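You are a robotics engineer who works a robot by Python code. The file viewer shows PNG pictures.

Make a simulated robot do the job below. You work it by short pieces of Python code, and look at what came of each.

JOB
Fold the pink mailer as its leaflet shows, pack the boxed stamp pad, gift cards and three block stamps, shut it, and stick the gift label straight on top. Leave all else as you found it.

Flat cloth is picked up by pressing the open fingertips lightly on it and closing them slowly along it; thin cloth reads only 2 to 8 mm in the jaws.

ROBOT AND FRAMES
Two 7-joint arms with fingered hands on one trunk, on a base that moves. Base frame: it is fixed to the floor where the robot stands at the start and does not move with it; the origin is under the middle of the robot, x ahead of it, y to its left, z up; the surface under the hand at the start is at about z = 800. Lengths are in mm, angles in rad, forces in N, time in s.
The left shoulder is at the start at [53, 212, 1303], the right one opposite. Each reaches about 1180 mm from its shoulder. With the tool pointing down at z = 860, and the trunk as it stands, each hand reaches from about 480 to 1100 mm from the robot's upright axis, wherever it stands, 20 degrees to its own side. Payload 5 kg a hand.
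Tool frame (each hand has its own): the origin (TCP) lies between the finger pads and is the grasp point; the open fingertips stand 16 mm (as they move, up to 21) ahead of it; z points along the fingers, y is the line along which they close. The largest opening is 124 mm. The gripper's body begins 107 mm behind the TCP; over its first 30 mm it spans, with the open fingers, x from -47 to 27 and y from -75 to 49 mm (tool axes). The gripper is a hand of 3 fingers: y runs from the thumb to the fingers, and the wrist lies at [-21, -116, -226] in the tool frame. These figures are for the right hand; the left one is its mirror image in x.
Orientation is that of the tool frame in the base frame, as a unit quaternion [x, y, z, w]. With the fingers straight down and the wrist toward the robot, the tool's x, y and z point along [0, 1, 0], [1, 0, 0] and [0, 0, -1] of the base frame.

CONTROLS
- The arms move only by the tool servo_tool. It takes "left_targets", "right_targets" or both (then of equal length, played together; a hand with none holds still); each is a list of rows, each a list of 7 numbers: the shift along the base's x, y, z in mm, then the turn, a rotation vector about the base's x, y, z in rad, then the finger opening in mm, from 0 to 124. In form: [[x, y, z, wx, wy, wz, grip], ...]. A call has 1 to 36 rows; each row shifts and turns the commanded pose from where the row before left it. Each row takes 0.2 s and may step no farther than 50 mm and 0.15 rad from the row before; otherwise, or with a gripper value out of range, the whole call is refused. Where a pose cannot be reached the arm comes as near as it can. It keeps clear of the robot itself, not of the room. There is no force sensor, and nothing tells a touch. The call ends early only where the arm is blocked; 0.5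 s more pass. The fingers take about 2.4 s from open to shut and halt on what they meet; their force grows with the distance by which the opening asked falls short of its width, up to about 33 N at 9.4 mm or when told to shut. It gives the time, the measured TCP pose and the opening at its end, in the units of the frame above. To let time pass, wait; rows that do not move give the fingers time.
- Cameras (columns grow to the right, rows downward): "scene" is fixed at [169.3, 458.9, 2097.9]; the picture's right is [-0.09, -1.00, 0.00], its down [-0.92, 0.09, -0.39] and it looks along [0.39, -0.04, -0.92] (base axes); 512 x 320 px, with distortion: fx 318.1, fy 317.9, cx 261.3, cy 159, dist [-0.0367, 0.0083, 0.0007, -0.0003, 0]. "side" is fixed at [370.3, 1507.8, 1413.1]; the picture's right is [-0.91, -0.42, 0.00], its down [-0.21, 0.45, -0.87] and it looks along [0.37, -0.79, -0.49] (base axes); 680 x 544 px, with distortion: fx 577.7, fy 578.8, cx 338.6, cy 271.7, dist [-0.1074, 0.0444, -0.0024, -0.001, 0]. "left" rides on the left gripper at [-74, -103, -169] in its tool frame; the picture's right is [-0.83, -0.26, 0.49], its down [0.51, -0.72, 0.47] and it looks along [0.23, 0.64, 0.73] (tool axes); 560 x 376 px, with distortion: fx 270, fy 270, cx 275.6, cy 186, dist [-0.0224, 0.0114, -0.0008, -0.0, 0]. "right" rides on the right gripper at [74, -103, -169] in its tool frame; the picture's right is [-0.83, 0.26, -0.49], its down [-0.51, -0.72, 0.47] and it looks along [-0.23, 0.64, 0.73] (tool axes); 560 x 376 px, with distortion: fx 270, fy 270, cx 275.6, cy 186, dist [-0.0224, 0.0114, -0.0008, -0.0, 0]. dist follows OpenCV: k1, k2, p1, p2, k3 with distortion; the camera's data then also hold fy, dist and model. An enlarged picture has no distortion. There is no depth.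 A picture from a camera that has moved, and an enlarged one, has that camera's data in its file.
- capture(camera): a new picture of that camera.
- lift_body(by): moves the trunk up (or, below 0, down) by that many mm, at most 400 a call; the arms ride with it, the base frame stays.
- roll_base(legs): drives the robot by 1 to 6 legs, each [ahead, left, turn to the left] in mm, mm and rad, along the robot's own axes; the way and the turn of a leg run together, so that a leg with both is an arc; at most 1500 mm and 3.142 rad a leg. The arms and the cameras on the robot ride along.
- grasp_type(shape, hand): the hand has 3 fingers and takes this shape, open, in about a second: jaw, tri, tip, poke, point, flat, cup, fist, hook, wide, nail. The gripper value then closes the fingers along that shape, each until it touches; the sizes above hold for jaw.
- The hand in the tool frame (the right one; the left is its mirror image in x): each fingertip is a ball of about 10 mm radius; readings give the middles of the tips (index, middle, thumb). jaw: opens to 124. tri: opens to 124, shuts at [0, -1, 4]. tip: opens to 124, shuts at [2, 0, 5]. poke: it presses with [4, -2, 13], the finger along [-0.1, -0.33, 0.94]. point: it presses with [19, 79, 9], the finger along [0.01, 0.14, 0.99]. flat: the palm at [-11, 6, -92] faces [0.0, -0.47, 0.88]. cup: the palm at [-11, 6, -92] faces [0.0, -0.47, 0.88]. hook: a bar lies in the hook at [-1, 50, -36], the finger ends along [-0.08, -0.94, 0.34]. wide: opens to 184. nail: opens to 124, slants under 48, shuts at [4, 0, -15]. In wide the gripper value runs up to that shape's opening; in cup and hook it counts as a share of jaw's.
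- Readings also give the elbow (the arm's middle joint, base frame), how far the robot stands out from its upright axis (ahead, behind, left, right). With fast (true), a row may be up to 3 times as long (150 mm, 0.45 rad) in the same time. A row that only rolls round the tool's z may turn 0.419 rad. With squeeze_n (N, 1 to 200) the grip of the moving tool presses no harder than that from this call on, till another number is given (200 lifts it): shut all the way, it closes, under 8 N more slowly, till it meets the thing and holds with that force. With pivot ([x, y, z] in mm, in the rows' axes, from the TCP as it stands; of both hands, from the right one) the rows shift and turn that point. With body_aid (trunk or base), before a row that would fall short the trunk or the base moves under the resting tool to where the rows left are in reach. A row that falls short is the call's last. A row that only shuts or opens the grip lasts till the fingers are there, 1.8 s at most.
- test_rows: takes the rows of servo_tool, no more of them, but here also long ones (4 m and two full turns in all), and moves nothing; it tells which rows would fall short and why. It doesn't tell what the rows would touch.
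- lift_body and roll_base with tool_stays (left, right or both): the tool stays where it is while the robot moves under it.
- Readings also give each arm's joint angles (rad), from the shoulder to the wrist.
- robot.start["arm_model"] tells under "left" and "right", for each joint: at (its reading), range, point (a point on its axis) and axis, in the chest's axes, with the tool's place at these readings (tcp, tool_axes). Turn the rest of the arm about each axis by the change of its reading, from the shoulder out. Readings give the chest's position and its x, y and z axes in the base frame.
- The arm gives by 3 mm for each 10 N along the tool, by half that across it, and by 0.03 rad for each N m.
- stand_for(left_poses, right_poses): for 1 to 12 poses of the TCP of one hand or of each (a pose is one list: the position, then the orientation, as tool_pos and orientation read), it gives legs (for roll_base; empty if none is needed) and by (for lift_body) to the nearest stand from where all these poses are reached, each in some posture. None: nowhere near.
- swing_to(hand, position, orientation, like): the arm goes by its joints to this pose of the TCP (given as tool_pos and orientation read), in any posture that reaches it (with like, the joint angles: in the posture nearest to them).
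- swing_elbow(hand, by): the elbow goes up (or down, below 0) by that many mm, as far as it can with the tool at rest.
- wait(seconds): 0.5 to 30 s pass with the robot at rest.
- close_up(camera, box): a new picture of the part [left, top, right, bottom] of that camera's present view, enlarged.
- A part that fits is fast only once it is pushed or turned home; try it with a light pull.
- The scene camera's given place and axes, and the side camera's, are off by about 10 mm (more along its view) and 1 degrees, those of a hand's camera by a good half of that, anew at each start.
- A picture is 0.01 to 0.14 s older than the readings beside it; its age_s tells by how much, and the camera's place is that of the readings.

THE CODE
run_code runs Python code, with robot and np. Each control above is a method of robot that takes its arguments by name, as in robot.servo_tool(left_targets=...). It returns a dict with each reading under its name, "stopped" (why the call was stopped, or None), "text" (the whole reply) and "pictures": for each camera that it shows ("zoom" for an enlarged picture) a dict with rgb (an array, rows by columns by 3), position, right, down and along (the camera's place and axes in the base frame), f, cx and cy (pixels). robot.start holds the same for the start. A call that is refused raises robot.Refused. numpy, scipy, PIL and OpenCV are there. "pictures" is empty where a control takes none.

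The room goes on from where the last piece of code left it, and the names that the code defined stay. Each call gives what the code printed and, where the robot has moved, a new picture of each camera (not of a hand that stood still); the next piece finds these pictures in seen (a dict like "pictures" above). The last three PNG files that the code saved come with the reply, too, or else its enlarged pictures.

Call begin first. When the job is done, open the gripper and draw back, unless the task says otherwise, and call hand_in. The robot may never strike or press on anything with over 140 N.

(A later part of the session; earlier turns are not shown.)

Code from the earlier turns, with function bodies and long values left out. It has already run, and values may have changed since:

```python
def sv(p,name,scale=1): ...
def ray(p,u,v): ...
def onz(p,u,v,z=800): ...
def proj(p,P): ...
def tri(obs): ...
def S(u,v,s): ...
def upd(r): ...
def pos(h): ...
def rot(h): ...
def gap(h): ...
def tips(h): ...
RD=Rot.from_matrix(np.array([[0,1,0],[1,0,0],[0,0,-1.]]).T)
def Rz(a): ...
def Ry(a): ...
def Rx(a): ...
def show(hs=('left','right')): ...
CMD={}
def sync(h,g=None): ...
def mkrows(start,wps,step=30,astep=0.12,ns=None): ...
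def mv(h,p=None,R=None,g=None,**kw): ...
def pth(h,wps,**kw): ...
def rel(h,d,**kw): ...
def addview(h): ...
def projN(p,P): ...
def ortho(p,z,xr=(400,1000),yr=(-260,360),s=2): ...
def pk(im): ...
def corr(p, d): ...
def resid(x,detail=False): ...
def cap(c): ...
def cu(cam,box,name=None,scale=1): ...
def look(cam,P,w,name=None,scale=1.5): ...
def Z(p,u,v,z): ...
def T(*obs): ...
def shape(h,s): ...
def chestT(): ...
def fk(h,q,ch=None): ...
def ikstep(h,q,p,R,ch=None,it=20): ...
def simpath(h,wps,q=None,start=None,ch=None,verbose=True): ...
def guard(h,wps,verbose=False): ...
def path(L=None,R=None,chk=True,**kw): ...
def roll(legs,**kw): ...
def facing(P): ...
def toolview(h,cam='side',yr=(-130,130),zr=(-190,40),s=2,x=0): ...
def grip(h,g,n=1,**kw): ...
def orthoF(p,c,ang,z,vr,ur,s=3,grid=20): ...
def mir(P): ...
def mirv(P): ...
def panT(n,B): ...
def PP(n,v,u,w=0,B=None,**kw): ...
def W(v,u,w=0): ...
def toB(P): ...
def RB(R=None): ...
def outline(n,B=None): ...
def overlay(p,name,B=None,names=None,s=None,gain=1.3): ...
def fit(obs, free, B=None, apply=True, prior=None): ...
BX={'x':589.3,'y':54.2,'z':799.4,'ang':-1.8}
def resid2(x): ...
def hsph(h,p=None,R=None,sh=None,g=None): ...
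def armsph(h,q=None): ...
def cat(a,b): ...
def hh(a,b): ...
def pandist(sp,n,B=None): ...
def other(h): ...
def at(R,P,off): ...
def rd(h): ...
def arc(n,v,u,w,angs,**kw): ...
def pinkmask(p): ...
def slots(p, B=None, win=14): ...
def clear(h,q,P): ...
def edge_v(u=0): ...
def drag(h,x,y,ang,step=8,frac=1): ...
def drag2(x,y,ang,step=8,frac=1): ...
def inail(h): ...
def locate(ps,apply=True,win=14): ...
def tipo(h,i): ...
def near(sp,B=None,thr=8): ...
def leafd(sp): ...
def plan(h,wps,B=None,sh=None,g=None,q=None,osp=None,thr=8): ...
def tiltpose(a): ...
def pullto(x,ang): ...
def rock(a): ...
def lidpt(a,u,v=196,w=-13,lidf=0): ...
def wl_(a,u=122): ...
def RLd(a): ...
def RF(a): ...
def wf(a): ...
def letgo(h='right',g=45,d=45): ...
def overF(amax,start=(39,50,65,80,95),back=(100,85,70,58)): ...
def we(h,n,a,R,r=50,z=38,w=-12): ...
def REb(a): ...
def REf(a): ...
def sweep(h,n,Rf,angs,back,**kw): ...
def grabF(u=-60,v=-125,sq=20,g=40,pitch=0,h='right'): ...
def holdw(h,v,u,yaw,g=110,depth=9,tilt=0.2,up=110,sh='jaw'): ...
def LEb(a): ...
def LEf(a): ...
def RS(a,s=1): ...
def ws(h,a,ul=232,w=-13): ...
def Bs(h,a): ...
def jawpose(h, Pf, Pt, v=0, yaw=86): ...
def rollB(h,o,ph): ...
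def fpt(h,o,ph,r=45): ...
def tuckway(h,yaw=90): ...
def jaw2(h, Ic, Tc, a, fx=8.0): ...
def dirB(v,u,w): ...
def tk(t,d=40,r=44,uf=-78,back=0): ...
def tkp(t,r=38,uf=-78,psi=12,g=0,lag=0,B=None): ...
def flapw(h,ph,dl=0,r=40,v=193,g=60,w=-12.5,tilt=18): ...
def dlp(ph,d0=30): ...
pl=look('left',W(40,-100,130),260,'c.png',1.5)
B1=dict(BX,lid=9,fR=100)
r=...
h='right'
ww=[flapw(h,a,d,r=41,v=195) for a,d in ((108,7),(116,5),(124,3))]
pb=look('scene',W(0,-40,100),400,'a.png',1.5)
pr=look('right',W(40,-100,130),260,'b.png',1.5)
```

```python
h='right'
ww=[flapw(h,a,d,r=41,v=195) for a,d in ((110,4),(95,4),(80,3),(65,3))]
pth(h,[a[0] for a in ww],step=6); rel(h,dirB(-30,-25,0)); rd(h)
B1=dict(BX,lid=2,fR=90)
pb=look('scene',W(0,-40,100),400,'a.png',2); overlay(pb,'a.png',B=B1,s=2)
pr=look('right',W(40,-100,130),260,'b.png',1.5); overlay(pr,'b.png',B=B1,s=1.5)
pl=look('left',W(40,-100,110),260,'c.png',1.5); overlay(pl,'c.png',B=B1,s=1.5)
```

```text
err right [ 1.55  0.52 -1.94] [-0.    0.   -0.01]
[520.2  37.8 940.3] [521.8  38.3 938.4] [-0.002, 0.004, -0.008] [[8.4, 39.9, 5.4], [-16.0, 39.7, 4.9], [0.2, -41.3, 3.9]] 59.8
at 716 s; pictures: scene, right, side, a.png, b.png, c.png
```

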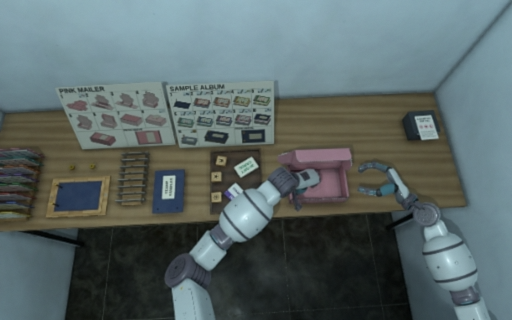

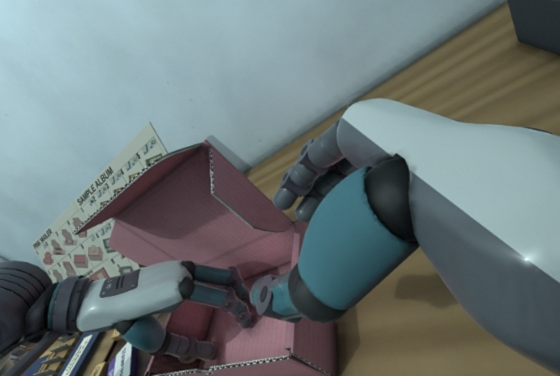

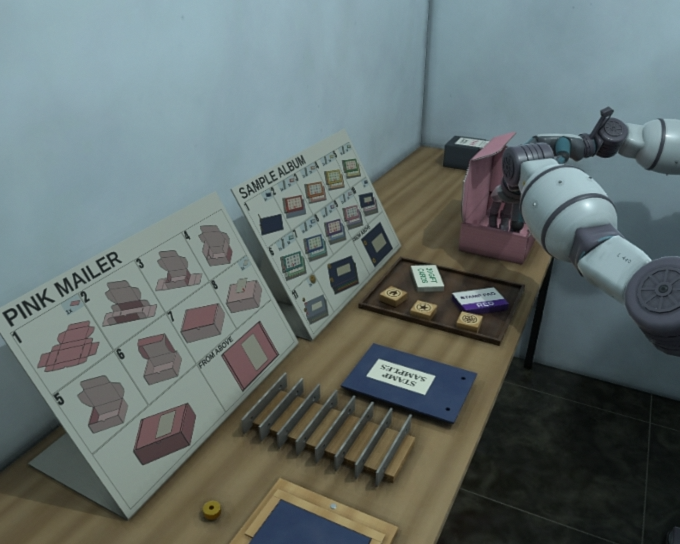

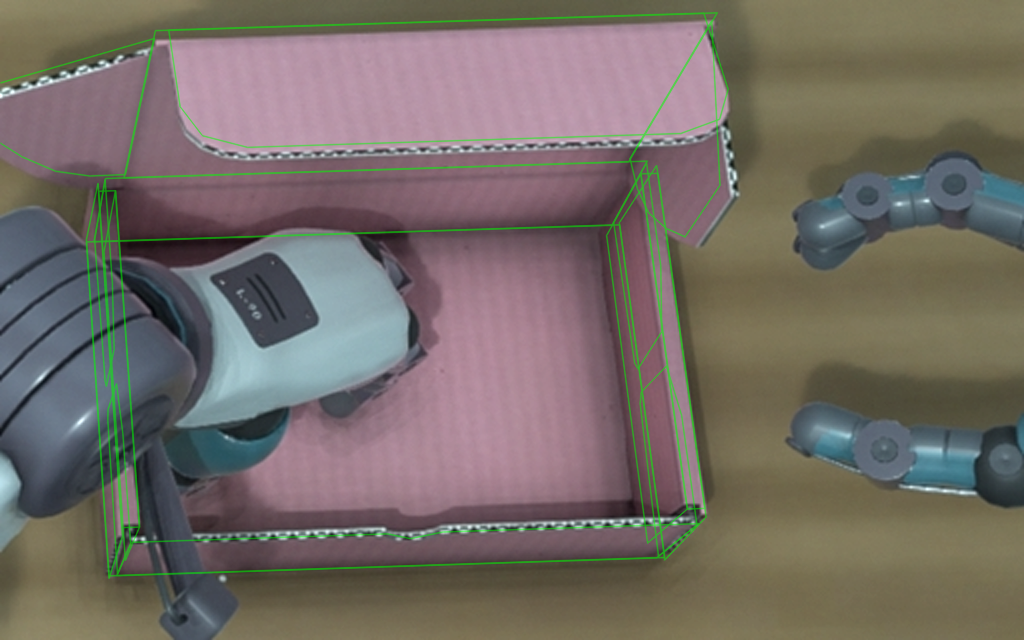

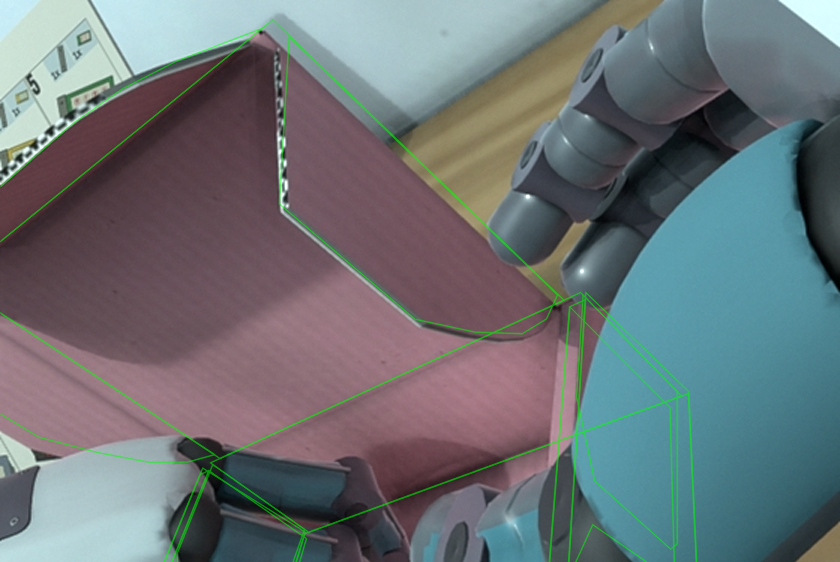

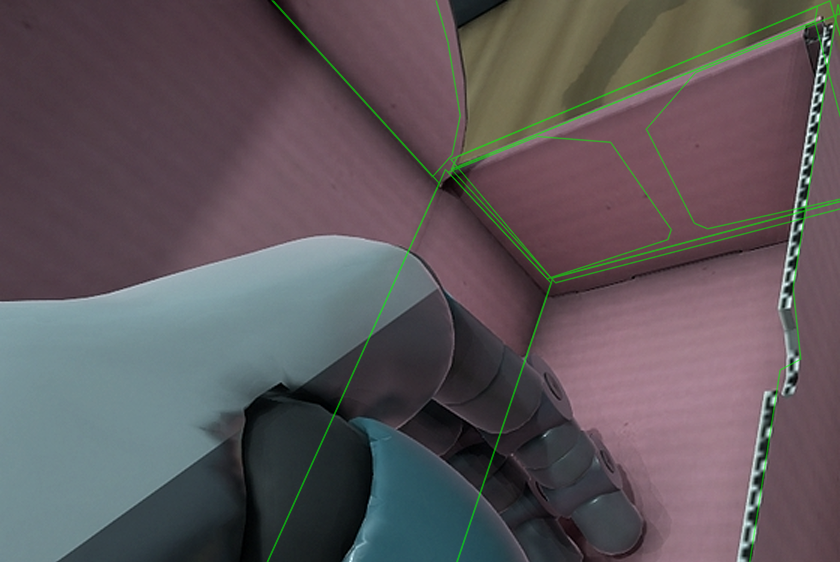

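```python
B1=dict(BX,lid=2,fR=85,B=89.5)
r=fit([(pr,284,209,'fR',258.5,-163),(pr,421,326,'fR',205,-163),(pr,276,50,'fR',279,-104.7),(pb,699,247,'fR',205,-163),(pb,736,194,'fR',258.5,-163),(pb,153,44,'lid',286,105),(pb,715,22,'lid',286,-105)],['lid','fR'],B=B1,apply=False)
h='right'
ww=[flapw(h,a,d,r=41,v=195) for a,d in ((70,4),(85,4),(100,4),(112,4),(124,3),(133,1))]
pth(h,[a[0] for a in ww[:2]],step=10); pth(h,[a[0] for a in ww[2:]],step=4); rd(h)
pr=look('right',W(40,-100,130),260,'c.png',1.5); overlay(pr,'c.png',B=ww[-1][1],s=1.5)
ww=[flapw(h,a,d,r=41,v=195) for a,d in ((124,3),(110,4),(95,4),(80,3),(65,3))]
pth(h,[a[0] for a in ww],step=6); rel(h,dirB(-30,-25,0)); rd(h)
B1=dict(BX,lid=0,fR=92,B=89.5)
pb=look('scene',W(0,-40,100),400,'a.png',2); overlay(pb,'a.png',B=B1,s=2)
pr=look('right',W(40,-100,130),260,'b.png',1.5); overlay(pr,'b.png',B=B1,s=1.5)
```

```text
{'lid': 0.4, 'fR': 85.4} res [ 0.9  0.1  1.4 -0.5  2.4 -1.6 -0.6 -0.5 -1.1  0.9  1.1 -0.5  1.5  1.1]
[547.2 121.6 942.1] [547.9 120.3 940.2] [-0.003, 0.0, -0.007] [[9.0, 39.1, 4.4], [-16.0, 39.7, 4.9], [0.2, -41.3, 3.9]] 59.8
  err right [ 1.25  0.62 -2.14] [-0.   -0.   -0.01]
[520.2  37.8 940.3] [521.5  38.4 938.2] [-0.004, -0.001, -0.008] [[8.2, 39.3, 5.3], [-16.0, 39.7, 4.9], [0.2, -41.3, 3.9]] 60.3
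at 725 s; pictures: scene, side, c.png, a.png, b.png
```

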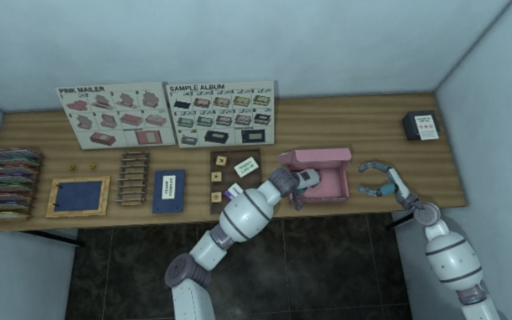

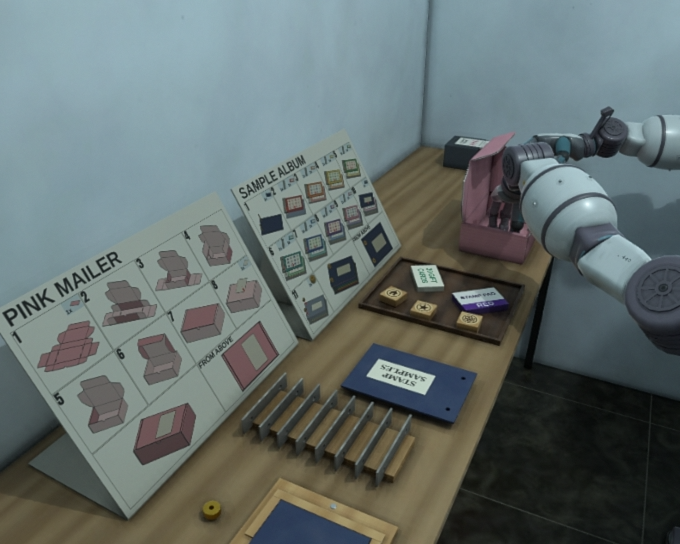

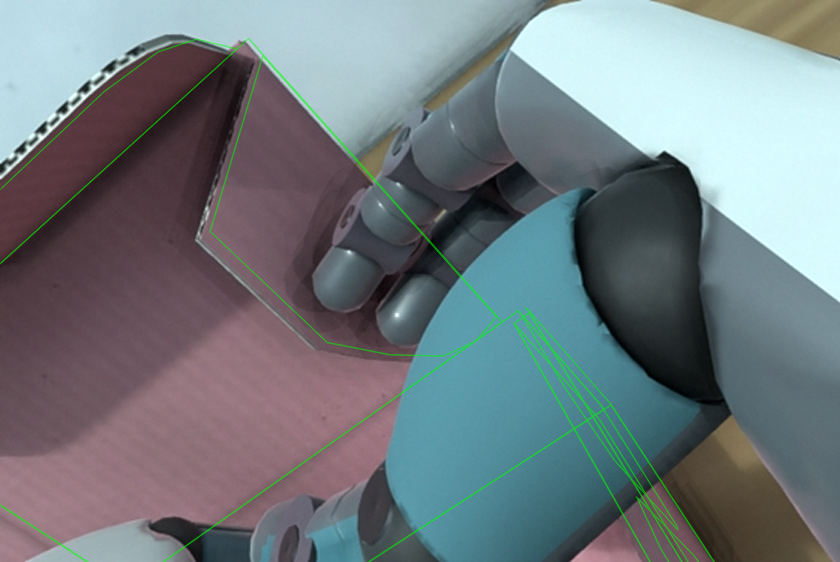

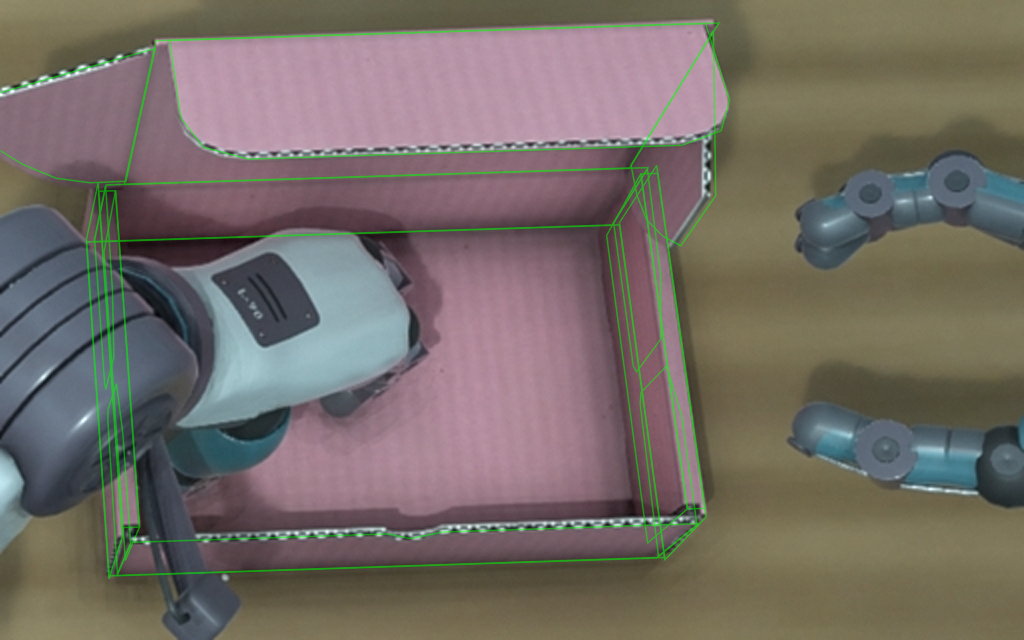

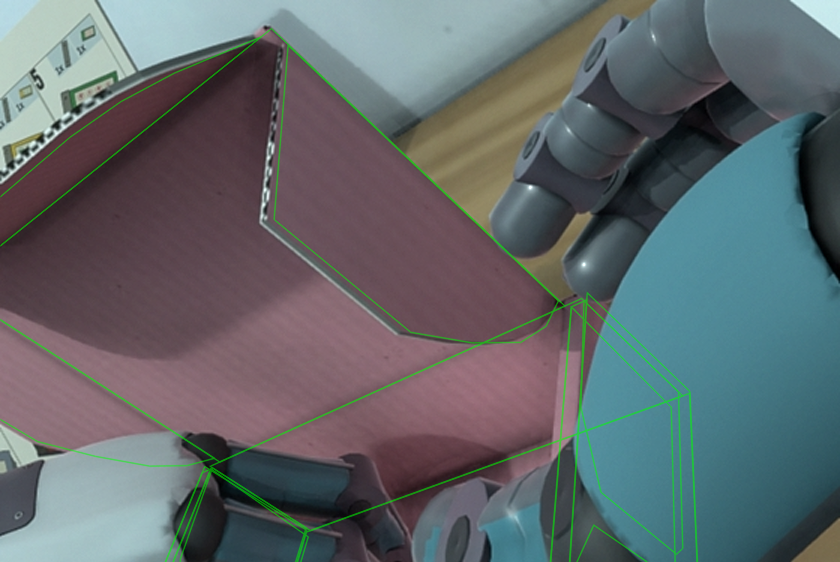

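```python
BX.update(lid=0,fR=95,B=89.5,tuck=68)
hl=[(W(-17,48,40),CMD['left'][1],50),(W(-30,48,100),CMD['left'][1],50),(W(-110,170,160),CMD['left'][1],40)]
ql=plan('left',hl,thr=15)
Rp=RB(Rz(55)*Ry(0.2)*RD)
for uu in (-40,-25,-10):
    print(uu,near(hsph('right',W(-17,uu,9),Rp,'jaw',50),BX,20), near(hsph('right',W(-17,uu,9),Rp,'jaw',50),dict(BX,lid=20),10))
qr=simpath('right',[(W(-100,-60,160),Rp),(W(-17,-25,9),Rp)],verbose=False)[-1][0]
osp=cat(hsph('right',W(-17,-25,9),Rp,'jaw',50),armsph('right',qr))
h='left'
SEQ=((0,0),(12,10),(23,18),(33,20),(45,19),(58,17),(70,14),(82,12),(92,10),(102,9),(112,6),(124,3),(132,1))
ww=[flapw(h,a,d,r=41,v=195,g=36) for a,d in SEQ]
(P,R,g),_=flapw(h,0,w=-24,g=36)
pre=[(P+R.apply([0,0,-60]),R,g),(P,R,g)]
q=plan(h,pre+[a[0] for a in ww],B=[BX,BX]+[a[1] for a in ww],thr=12,q=ql,osp=osp)
```

```text
0 [533. 242. 842.] q [ 1.7  0.9 -1.2 -0.1]     {'rL': (14.5, 'thumb1'), 'iL': (13.3, 'thumb1')}
1 [520. 243. 902.] q [ 1.8  0.9 -1.3 -0. ]     {}
2 [447. 368. 962.] q [ 2.1  1.  -1.3  0. ]     {}
-40 {'base': (-5.3, 'mid2'), 'F': (9.6, 'thumb0'), 'fR': (17.8, 'wrist'), 'table': (-3.3, 'mid2')} {'base': (-5.3, 'mid2'), 'F': (9.6, 'thumb0'), 'fR': (-12.4, 'wrist'), 'tuck': (-3.8, 'wrist'), 'table': (-3.3, 'mid2')}
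-25 {'base': (-5.3, 'mid2'), 'F': (9.6, 'thumb0'), 'fR': (17.5, 'wrist'), 'table': (-3.3, 'mid2')} {'base': (-5.3, 'mid2'), 'F': (9.6, 'thumb0'), 'fR': (-13.2, 'wrist'), 'tuck': (-14.8, 'wrist'), 'table': (-3.3, 'mid2')}
-10 {'base': (-5.3, 'mid2'), 'F': (9.6, 'thumb0'), 'table': (-3.3, 'mid2')} {'base': (-5.3, 'mid2'), 'F': (9.6, 'thumb0'), 'fR': (-6.2, 'wrist'), 'tuck': (-21.5, 'wrist'), 'table': (-3.3, 'mid2')}
0 [629. 390. 956.] q [ 1.6  1.4 -0.8  0.5]     {}
1 [626. 333. 937.] q [ 1.6  1.4 -0.7  0.5]     {}
2 [615. 335. 940.] q [ 1.6  1.3 -0.7  0.6]     {'fL': (-1.0, 'mid2')}
3 [597. 337. 940.] q [ 1.7  1.3 -0.7  0.6]     {'fL': (-1.0, 'mid2')}
4 [581. 337. 936.] q [ 1.7  1.2 -0.7  0.7]     {'fL': (-0.7, 'mid2')}
5 [573. 336. 933.] q [ 1.8  1.2 -0.7  0.7]     {'fL': (-0.5, 'mid2')}
6 [566. 332. 931.] q [ 1.8  1.1 -0.7  0.8]     {'fL': (-0.2, 'mid2')}
7 [561. 327. 930.] q [ 1.8  1.  -0.6  0.9]     {'fL': (0.6, 'index2')}
8 [557. 321. 931.] q [ 1.9  0.9 -0.7  0.9]     {'fL': (0.6, 'index2')}
9 [554. 314. 931.] q [ 1.9  0.7 -0.7  1. ]     {'fL': (0.6, 'index2')}
10 [552. 307. 932.] q [ 1.9  0.6 -0.7  1. ]     {'fL': (0.7, 'index2')}
11 [550. 299. 933.] q [ 1.9  0.5 -0.7  1.1]     {'fL': (0.7, 'index2')}
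12 [551. 290. 935.] q [ 2.   0.4 -0.7  1.1]    hh (58, 'thumb2', 'index0') {'fL': (0.8, 'index2')}
13 [554. 279. 938.] q [ 2.   0.3 -0.7  1.1]    hh (46, 'thumb2', 'palm') {'fL': (1.0, 'index2')}
14 [558. 271. 939.] q [ 2.   0.3 -0.7  1.1]    hh (38, 'thumb2', 'palm') {'fL': (1.1, 'index2')}
at 725 s; pictures: none, as the robot has not moved
```

```python
spL=[cat(hsph('left',a[0][0],a[0][1],'jaw',36)) for a in (ww[6],ww[-1])]
for yaw in (15,30,45):
    for vv,uu,g in((-8,-15,36),(-12,-30,36),(-12,0,36)):
        Rp=RB(Rz(yaw)*Ry(0.2)*RD); sp=hsph('right',W(vv,uu,9),Rp,'jaw',g)
        n=near(sp,dict(BX,lid=19),10); n.pop('base',0); n.pop('table',0)
        print(yaw,vv,uu,g,n,[hh(sp,s_) for s_ in spL])
```

```text
Traceback (most recent call last):
  File "code123", line 1, in <module>
    spL=[cat(hsph('left',a[0][0],a[0][1],'jaw',36)) for a in (ww[6],ww[-1])]
         ~~~^^^^^^^^^^^^^^^^^^^^^^^^^^^^^^^^^^^^^^^
TypeError: cat() missing 1 required positional argument: 'b'
at 725 s; pictures: none, as the robot has not moved
```

```python
spL=[hsph('left',a[0][0],a[0][1],'jaw',36) for a in (ww[6],ww[-1])]
for yaw in (15,30,45):
    for vv,uu,g in((-8,-15,36),(-12,-30,36),(-12,0,36)):
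        Rp=RB(Rz(yaw)*Ry(0.2)*RD); sp=hsph('right',W(vv,uu,9),Rp,'jaw',g)
        n=near(sp,dict(BX,lid=19),10); n.pop('base',0); n.pop('table',0)
        print(yaw,vv,uu,g,n,[hh(sp,s_) for s_ in spL])
```

```text
15 -8 -15 36 {} [(96, 'palm', 'thumb2'), (40, 'palm', 'thumb2')]
15 -12 -30 36 {'F': (6.9, 'thumb0')} [(111, 'palm', 'thumb2'), (55, 'palm', 'thumb2')]
15 -12 0 36 {'F': (8.5, 'thumb0')} [(81, 'palm', 'thumb2'), (25, 'palm', 'thumb2')]
30 -8 -15 36 {'tuck': (-0.6, 'wrist')} [(92, 'palm', 'thumb2'), (39, 'palm', 'thumb2')]
30 -12 -30 36 {'F': (8.3, 'thumb0'), 'fR': (9.6, 'wrist'), 'tuck': (5.9, 'wrist')} [(105, 'palm', 'thumb2'), (51, 'palm', 'thumb2')]
30 -12 0 36 {'F': (8.3, 'thumb0'), 'tuck': (3.3, 'wrist')} [(76, 'palm', 'thumb2'), (24, 'palm', 'thumb2')]
45 -8 -15 36 {'fR': (-4.3, 'wrist'), 'tuck': (-14.7, 'wrist')} [(86, 'index0', 'thumb2'), (34, 'palm', 'thumb2')]
45 -12 -30 36 {'fR': (-7.3, 'wrist'), 'tuck': (-5.6, 'wrist')} [(99, 'index0', 'thumb2'), (46, 'palm', 'thumb2')]
45 -12 0 36 {'fR': (8.6, 'wrist'), 'tuck': (-15.0, 'wrist')} [(71, 'index0', 'thumb2'), (20, 'palm', 'thumb2')]
at 725 s; pictures: none, as the robot has not moved
```

```python
pth('left',hl[:1],step=6); pth('left',hl[1:]); sync('left')
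Rp=RB(Rz(20)*Ry(0.2)*RD)
pth('right',[(W(-60,-170,150),Rz(35)*Ry(-30)*RD,44),(W(-70,-60,130),Rp,44),(W(-25,-12,110),Rp,44)]); sync('right')
w=[(W(-8,-12,60),Rp,44),(W(-8,-12,24),Rp,44),(W(-8,-12,6),Rp,44)]
plan('right',w,thr=12); pth('right',w[:2]); pth('right',w[2:],step=4); rd('right')
h='left'
pth(h,[(W(20,230,170),pre[0][1],36),pre[0]]); sync(h,36); rd(h)
pb=look('scene',W(0,40,100),420,'a.png',2); overlay(pb,'a.png',s=2)
pr=look('right',W(40,100,110),300,'b.png',1.5); overlay(pr,'b.png',s=1.5)
```

```text
err left [-0.98 -0.03  3.3 ] [-0.  0. -0.]
0 [539. 181. 862.] q [ 1.9  0.6 -1.3  0.4]     {'lid': (7.2, 'mid0')}
1 [539. 181. 826.] q [ 1.9  0.5 -1.3  0.4]     {'base': (9.8, 'index2'), 'B': (6.9, 'mid0'), 'lid': (7.1, 'mid0'), 'table': (11.8, 'index2')}
2 [539. 181. 808.] q [ 1.9  0.5 -1.2  0.4]     {'base': (-8.2, 'index2'), 'F': (8.5, 'thumb0'), 'B': (6.7, 'mid0'), 'table': (-6.2, 'index2')}
  err right [0.82 0.75 9.7 ] [ 0. -0. -0.]
[539.3 181.4 808. ] [540.1 182.2 817.7] [0.001, -0.001, -0.004] [[8.7, 30.9, 4.6], [-15.2, 32.3, 4.0], [0.1, -32.8, 2.4]] 46.8
  err left [0.59 0.74 5.57] [ 0. -0. -0.]
[630.  391.2 961.6] [630.  391.2 961.6] [0.0, 0.0, 0.0] [[-8.3, 26.4, 5.0], [15.2, 26.7, 4.8], [-0.1, -28.4, 4.0]] 35.3
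at 742 s; pictures: scene, right, left, side, a.png, b.png
```

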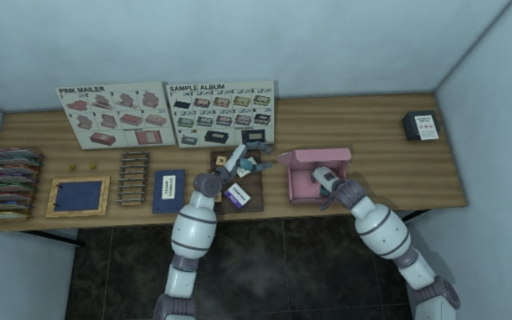

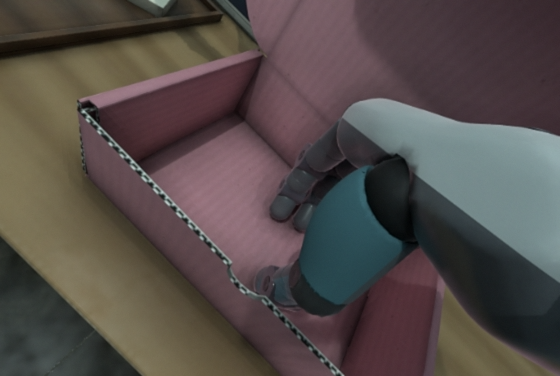

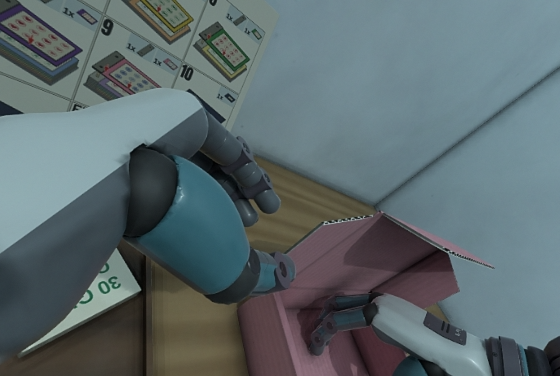

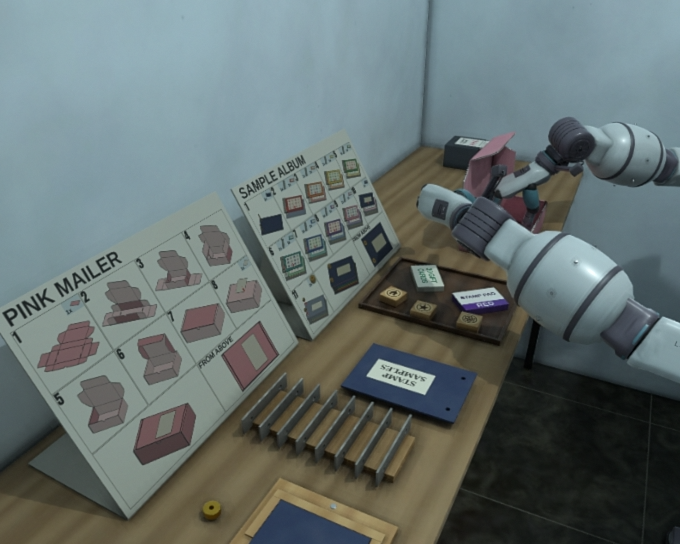

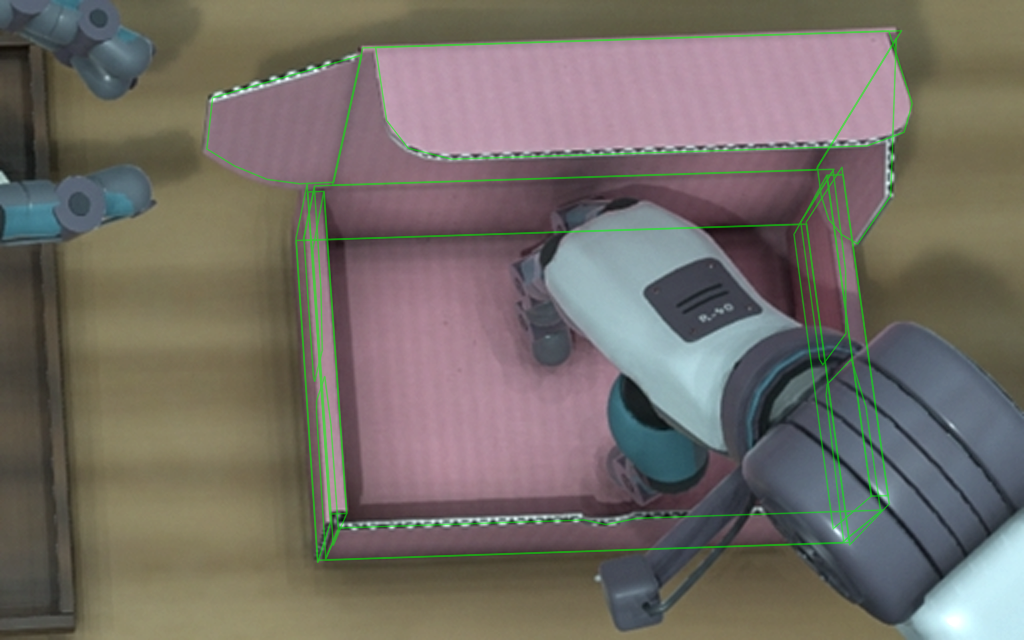

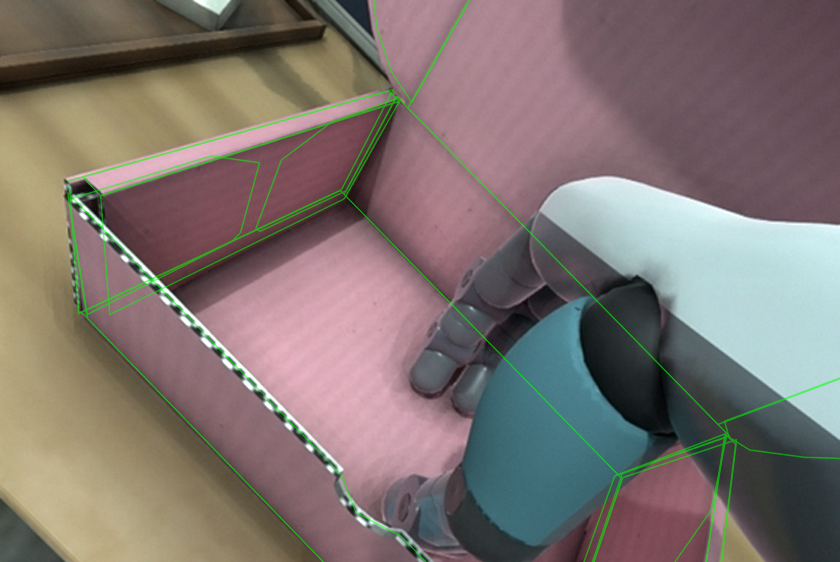

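```python
h='left'
pth(h,pre[1:],step=12)
pth(h,[a[0] for a in ww[:6]],step=5); rd(h)
pb=look('scene',W(0,40,100),420,'a.png',2); overlay(pb,'a.png',B=ww[5][1],s=2)
pl=look('left',W(40,100,130),260,'b.png',1.5); overlay(pl,'b.png',B=ww[5][1],s=1.5)
```

```text
err left [ 0.43  0.63 -2.58] [ 0. -0. -0.]
[560.6 326.9 929.8] [561.  327.5 928.2] [0.001, -0.001, -0.002] [[-8.9, 28.2, 5.4], [16.2, 25.2, 4.2], [-0.1, -28.4, 4.0]] 35.0
at 747 s; pictures: scene, left, side, a.png, b.png
```

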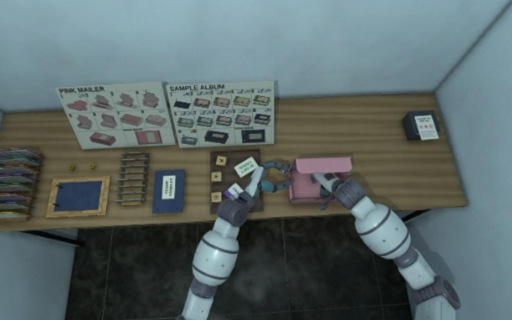

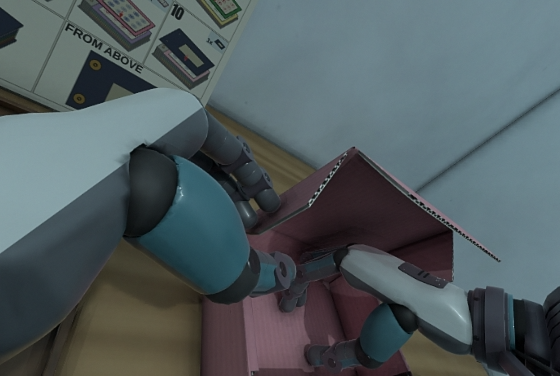

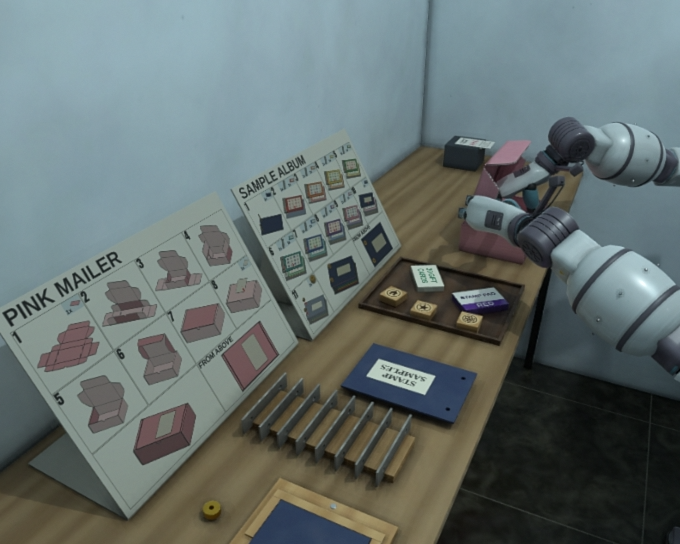

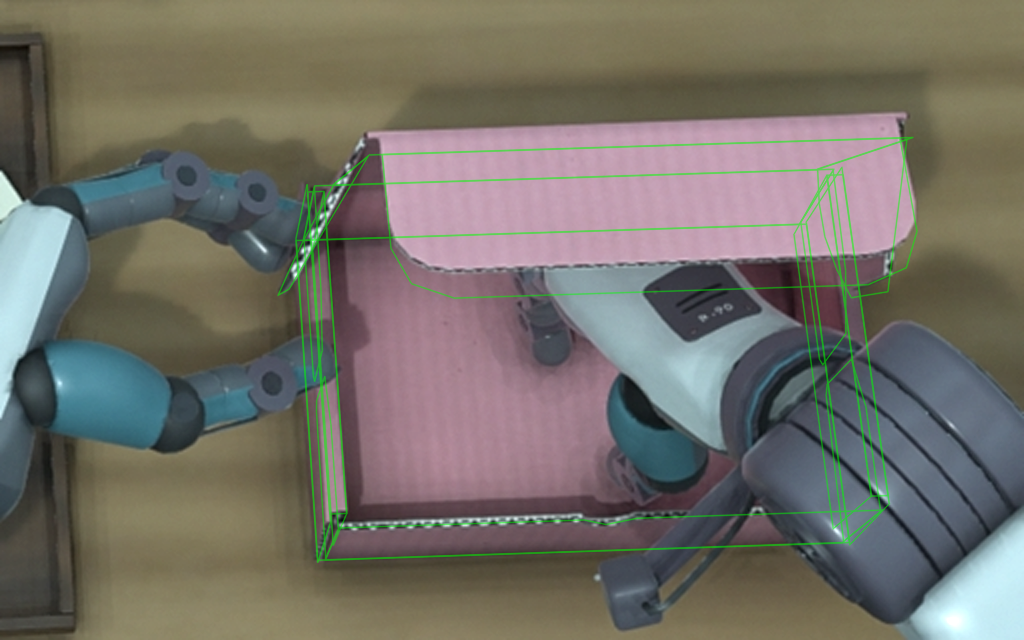

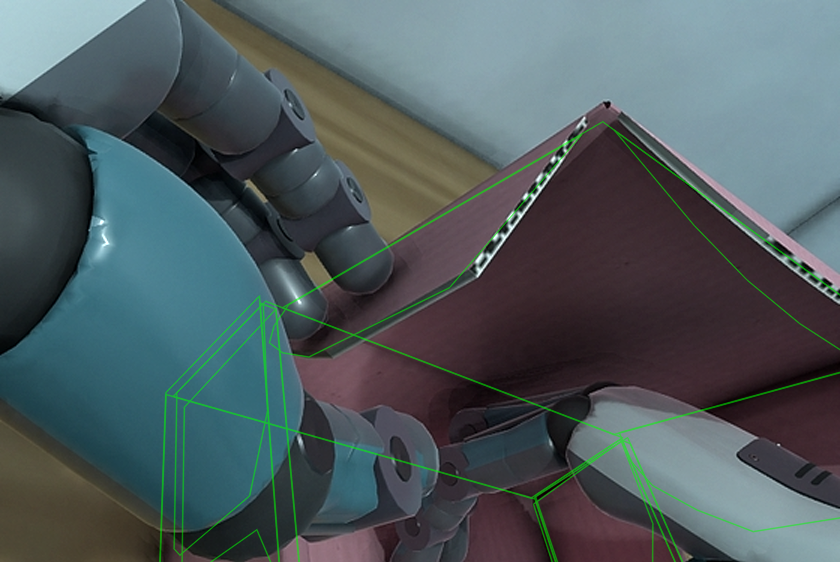

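```python
h='left'
ww=[flapw(h,a,d,r=41,v=195,g=36) for a,d in ((70,11),(82,9),(92,7),(102,5),(112,3),(122,0),(130,-2))]
pth(h,[a[0] for a in ww],step=4); rd(h)
pl=look('left',W(40,100,130),260,'c.png',1.5); overlay(pl,'c.png',B=ww[-1][1],s=1.5)
wb=[flapw(h,a,d,r=41,v=195,g=36) for a,d in ((122,0),(110,1),(95,1),(80,1),(65,1))]
pth(h,[a[0] for a in wb],step=6); rel(h,dirB(-30,30,0)); rd(h)
B1=dict(BX,fL=92)
pb=look('scene',W(0,20,100),400,'a.png',2); overlay(pb,'a.png',B=B1,s=2)
pl=look('left',W(40,100,130),260,'b.png',1.5); overlay(pl,'b.png',B=B1,s=1.5)
```

```text
err left [-0.72  1.83 -2.25] [-0.   -0.01  0.  ]
[560.7 272.  941.6] [560.  273.8 939.3] [-0.004, -0.005, 0.003] [[-8.9, 28.2, 5.4], [15.8, 27.6, 4.0], [-0.1, -28.4, 4.0]] 35.1
  err left [ 0.29 -1.68 -3.34] [-0.  0.  0.]
[543.6 356.8 939.4] [543.9 355.1 936.1] [-0.004, 0.001, 0.002] [[-8.9, 28.2, 5.4], [15.8, 27.6, 4.0], [-0.1, -28.4, 4.0]] 35.7
at 756 s; pictures: scene, left, side, c.png, a.png, b.png
```

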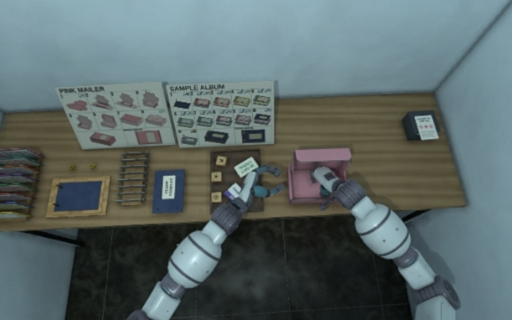

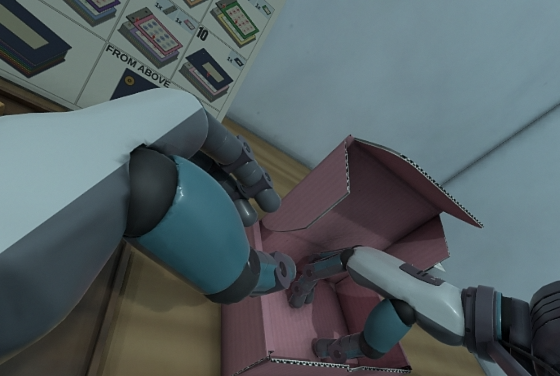

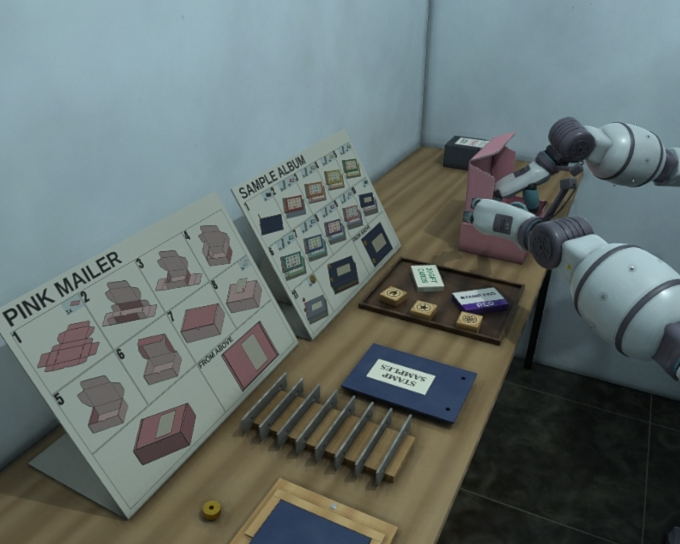

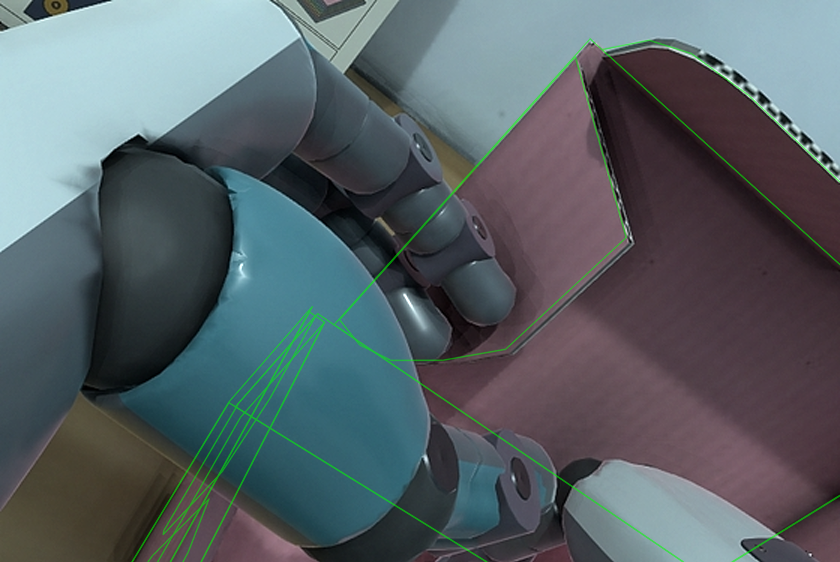

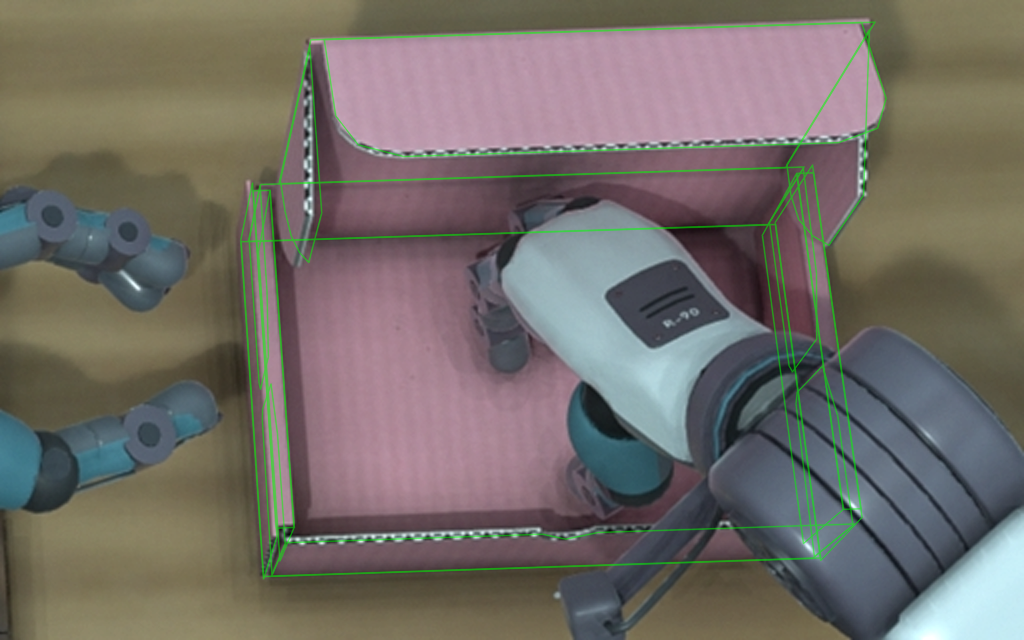

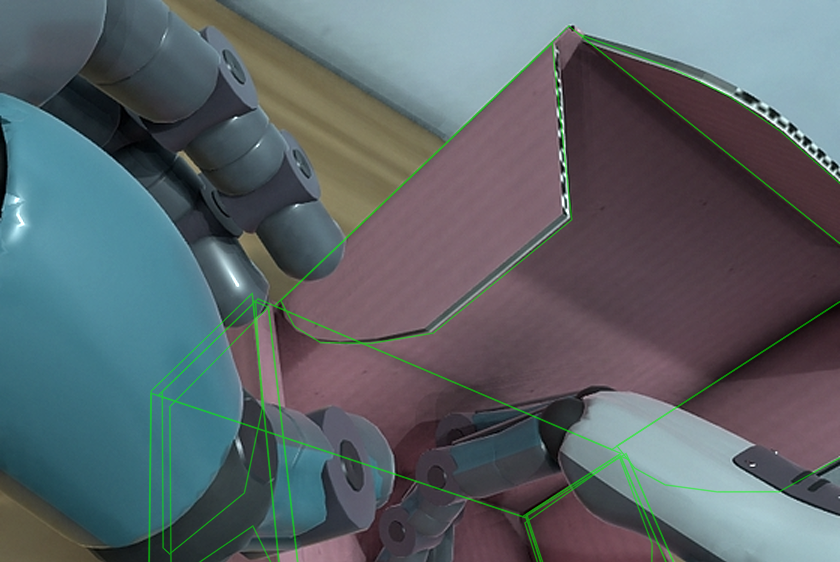

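```python
h='left'
ww=[flapw(h,a,d,r=41,v=195,g=36) for a,d in ((70,1),(88,1),(102,2),(112,2),(122,0),(130,-2),(135.5,-3))]
pth(h,[a[0] for a in ww[:2]],step=10); pth(h,[a[0] for a in ww[2:]],step=4); rd(h)
wb=[flapw(h,a,d,r=41,v=195,g=36) for a,d in ((122,0),(110,1),(95,1),(80,1),(65,1))]
pth(h,[a[0] for a in wb],step=6); rel(h,dirB(-40,40,0)); rd(h)
mv('right',W(-8,-12,30),step=6); pth('right',[(W(-20,-12,100),None,44),(W(-130,-100,170),None,44)]); sync('right')
mv('right',[380,0,1000]); 
mv('left',[330,800,1050],Rz(-20)*RD); sync('left')
BX['fL']=94
pb=look('scene',W(0,20,100),400,'a.png',2); overlay(pb,'a.png',s=2)
pi1=look('scene',[600,535,815],340,'b.png',2)
pi2=look('side',[600,535,815],360,'c.png',1.5)
```

```text
[563.2 267.3 942.2] [563.1 268.7 940.2] [-0.005, 0.0, 0.006] [[-8.5, 27.0, 5.8], [15.8, 27.6, 4.0], [-0.1, -28.4, 4.0]] 33.6
  err left [ 0.97  1.32 -2.14] [-0. -0.  0.]
[534.1 367.3 939.4] [534.6 366.8 937.4] [-0.002, 0.002, -0.0] [[-8.3, 28.0, 5.4], [15.8, 27.6, 4.0], [-0.1, -28.4, 4.0]] 34.8
  err right [-0.6   2.04  2.5 ] [-0. -0. -0.]
  err right [-0.3 -2.2  1.4] [0.   0.   0.01]
at 777 s; pictures: scene, right, left, side, a.png, b.png, c.png
```

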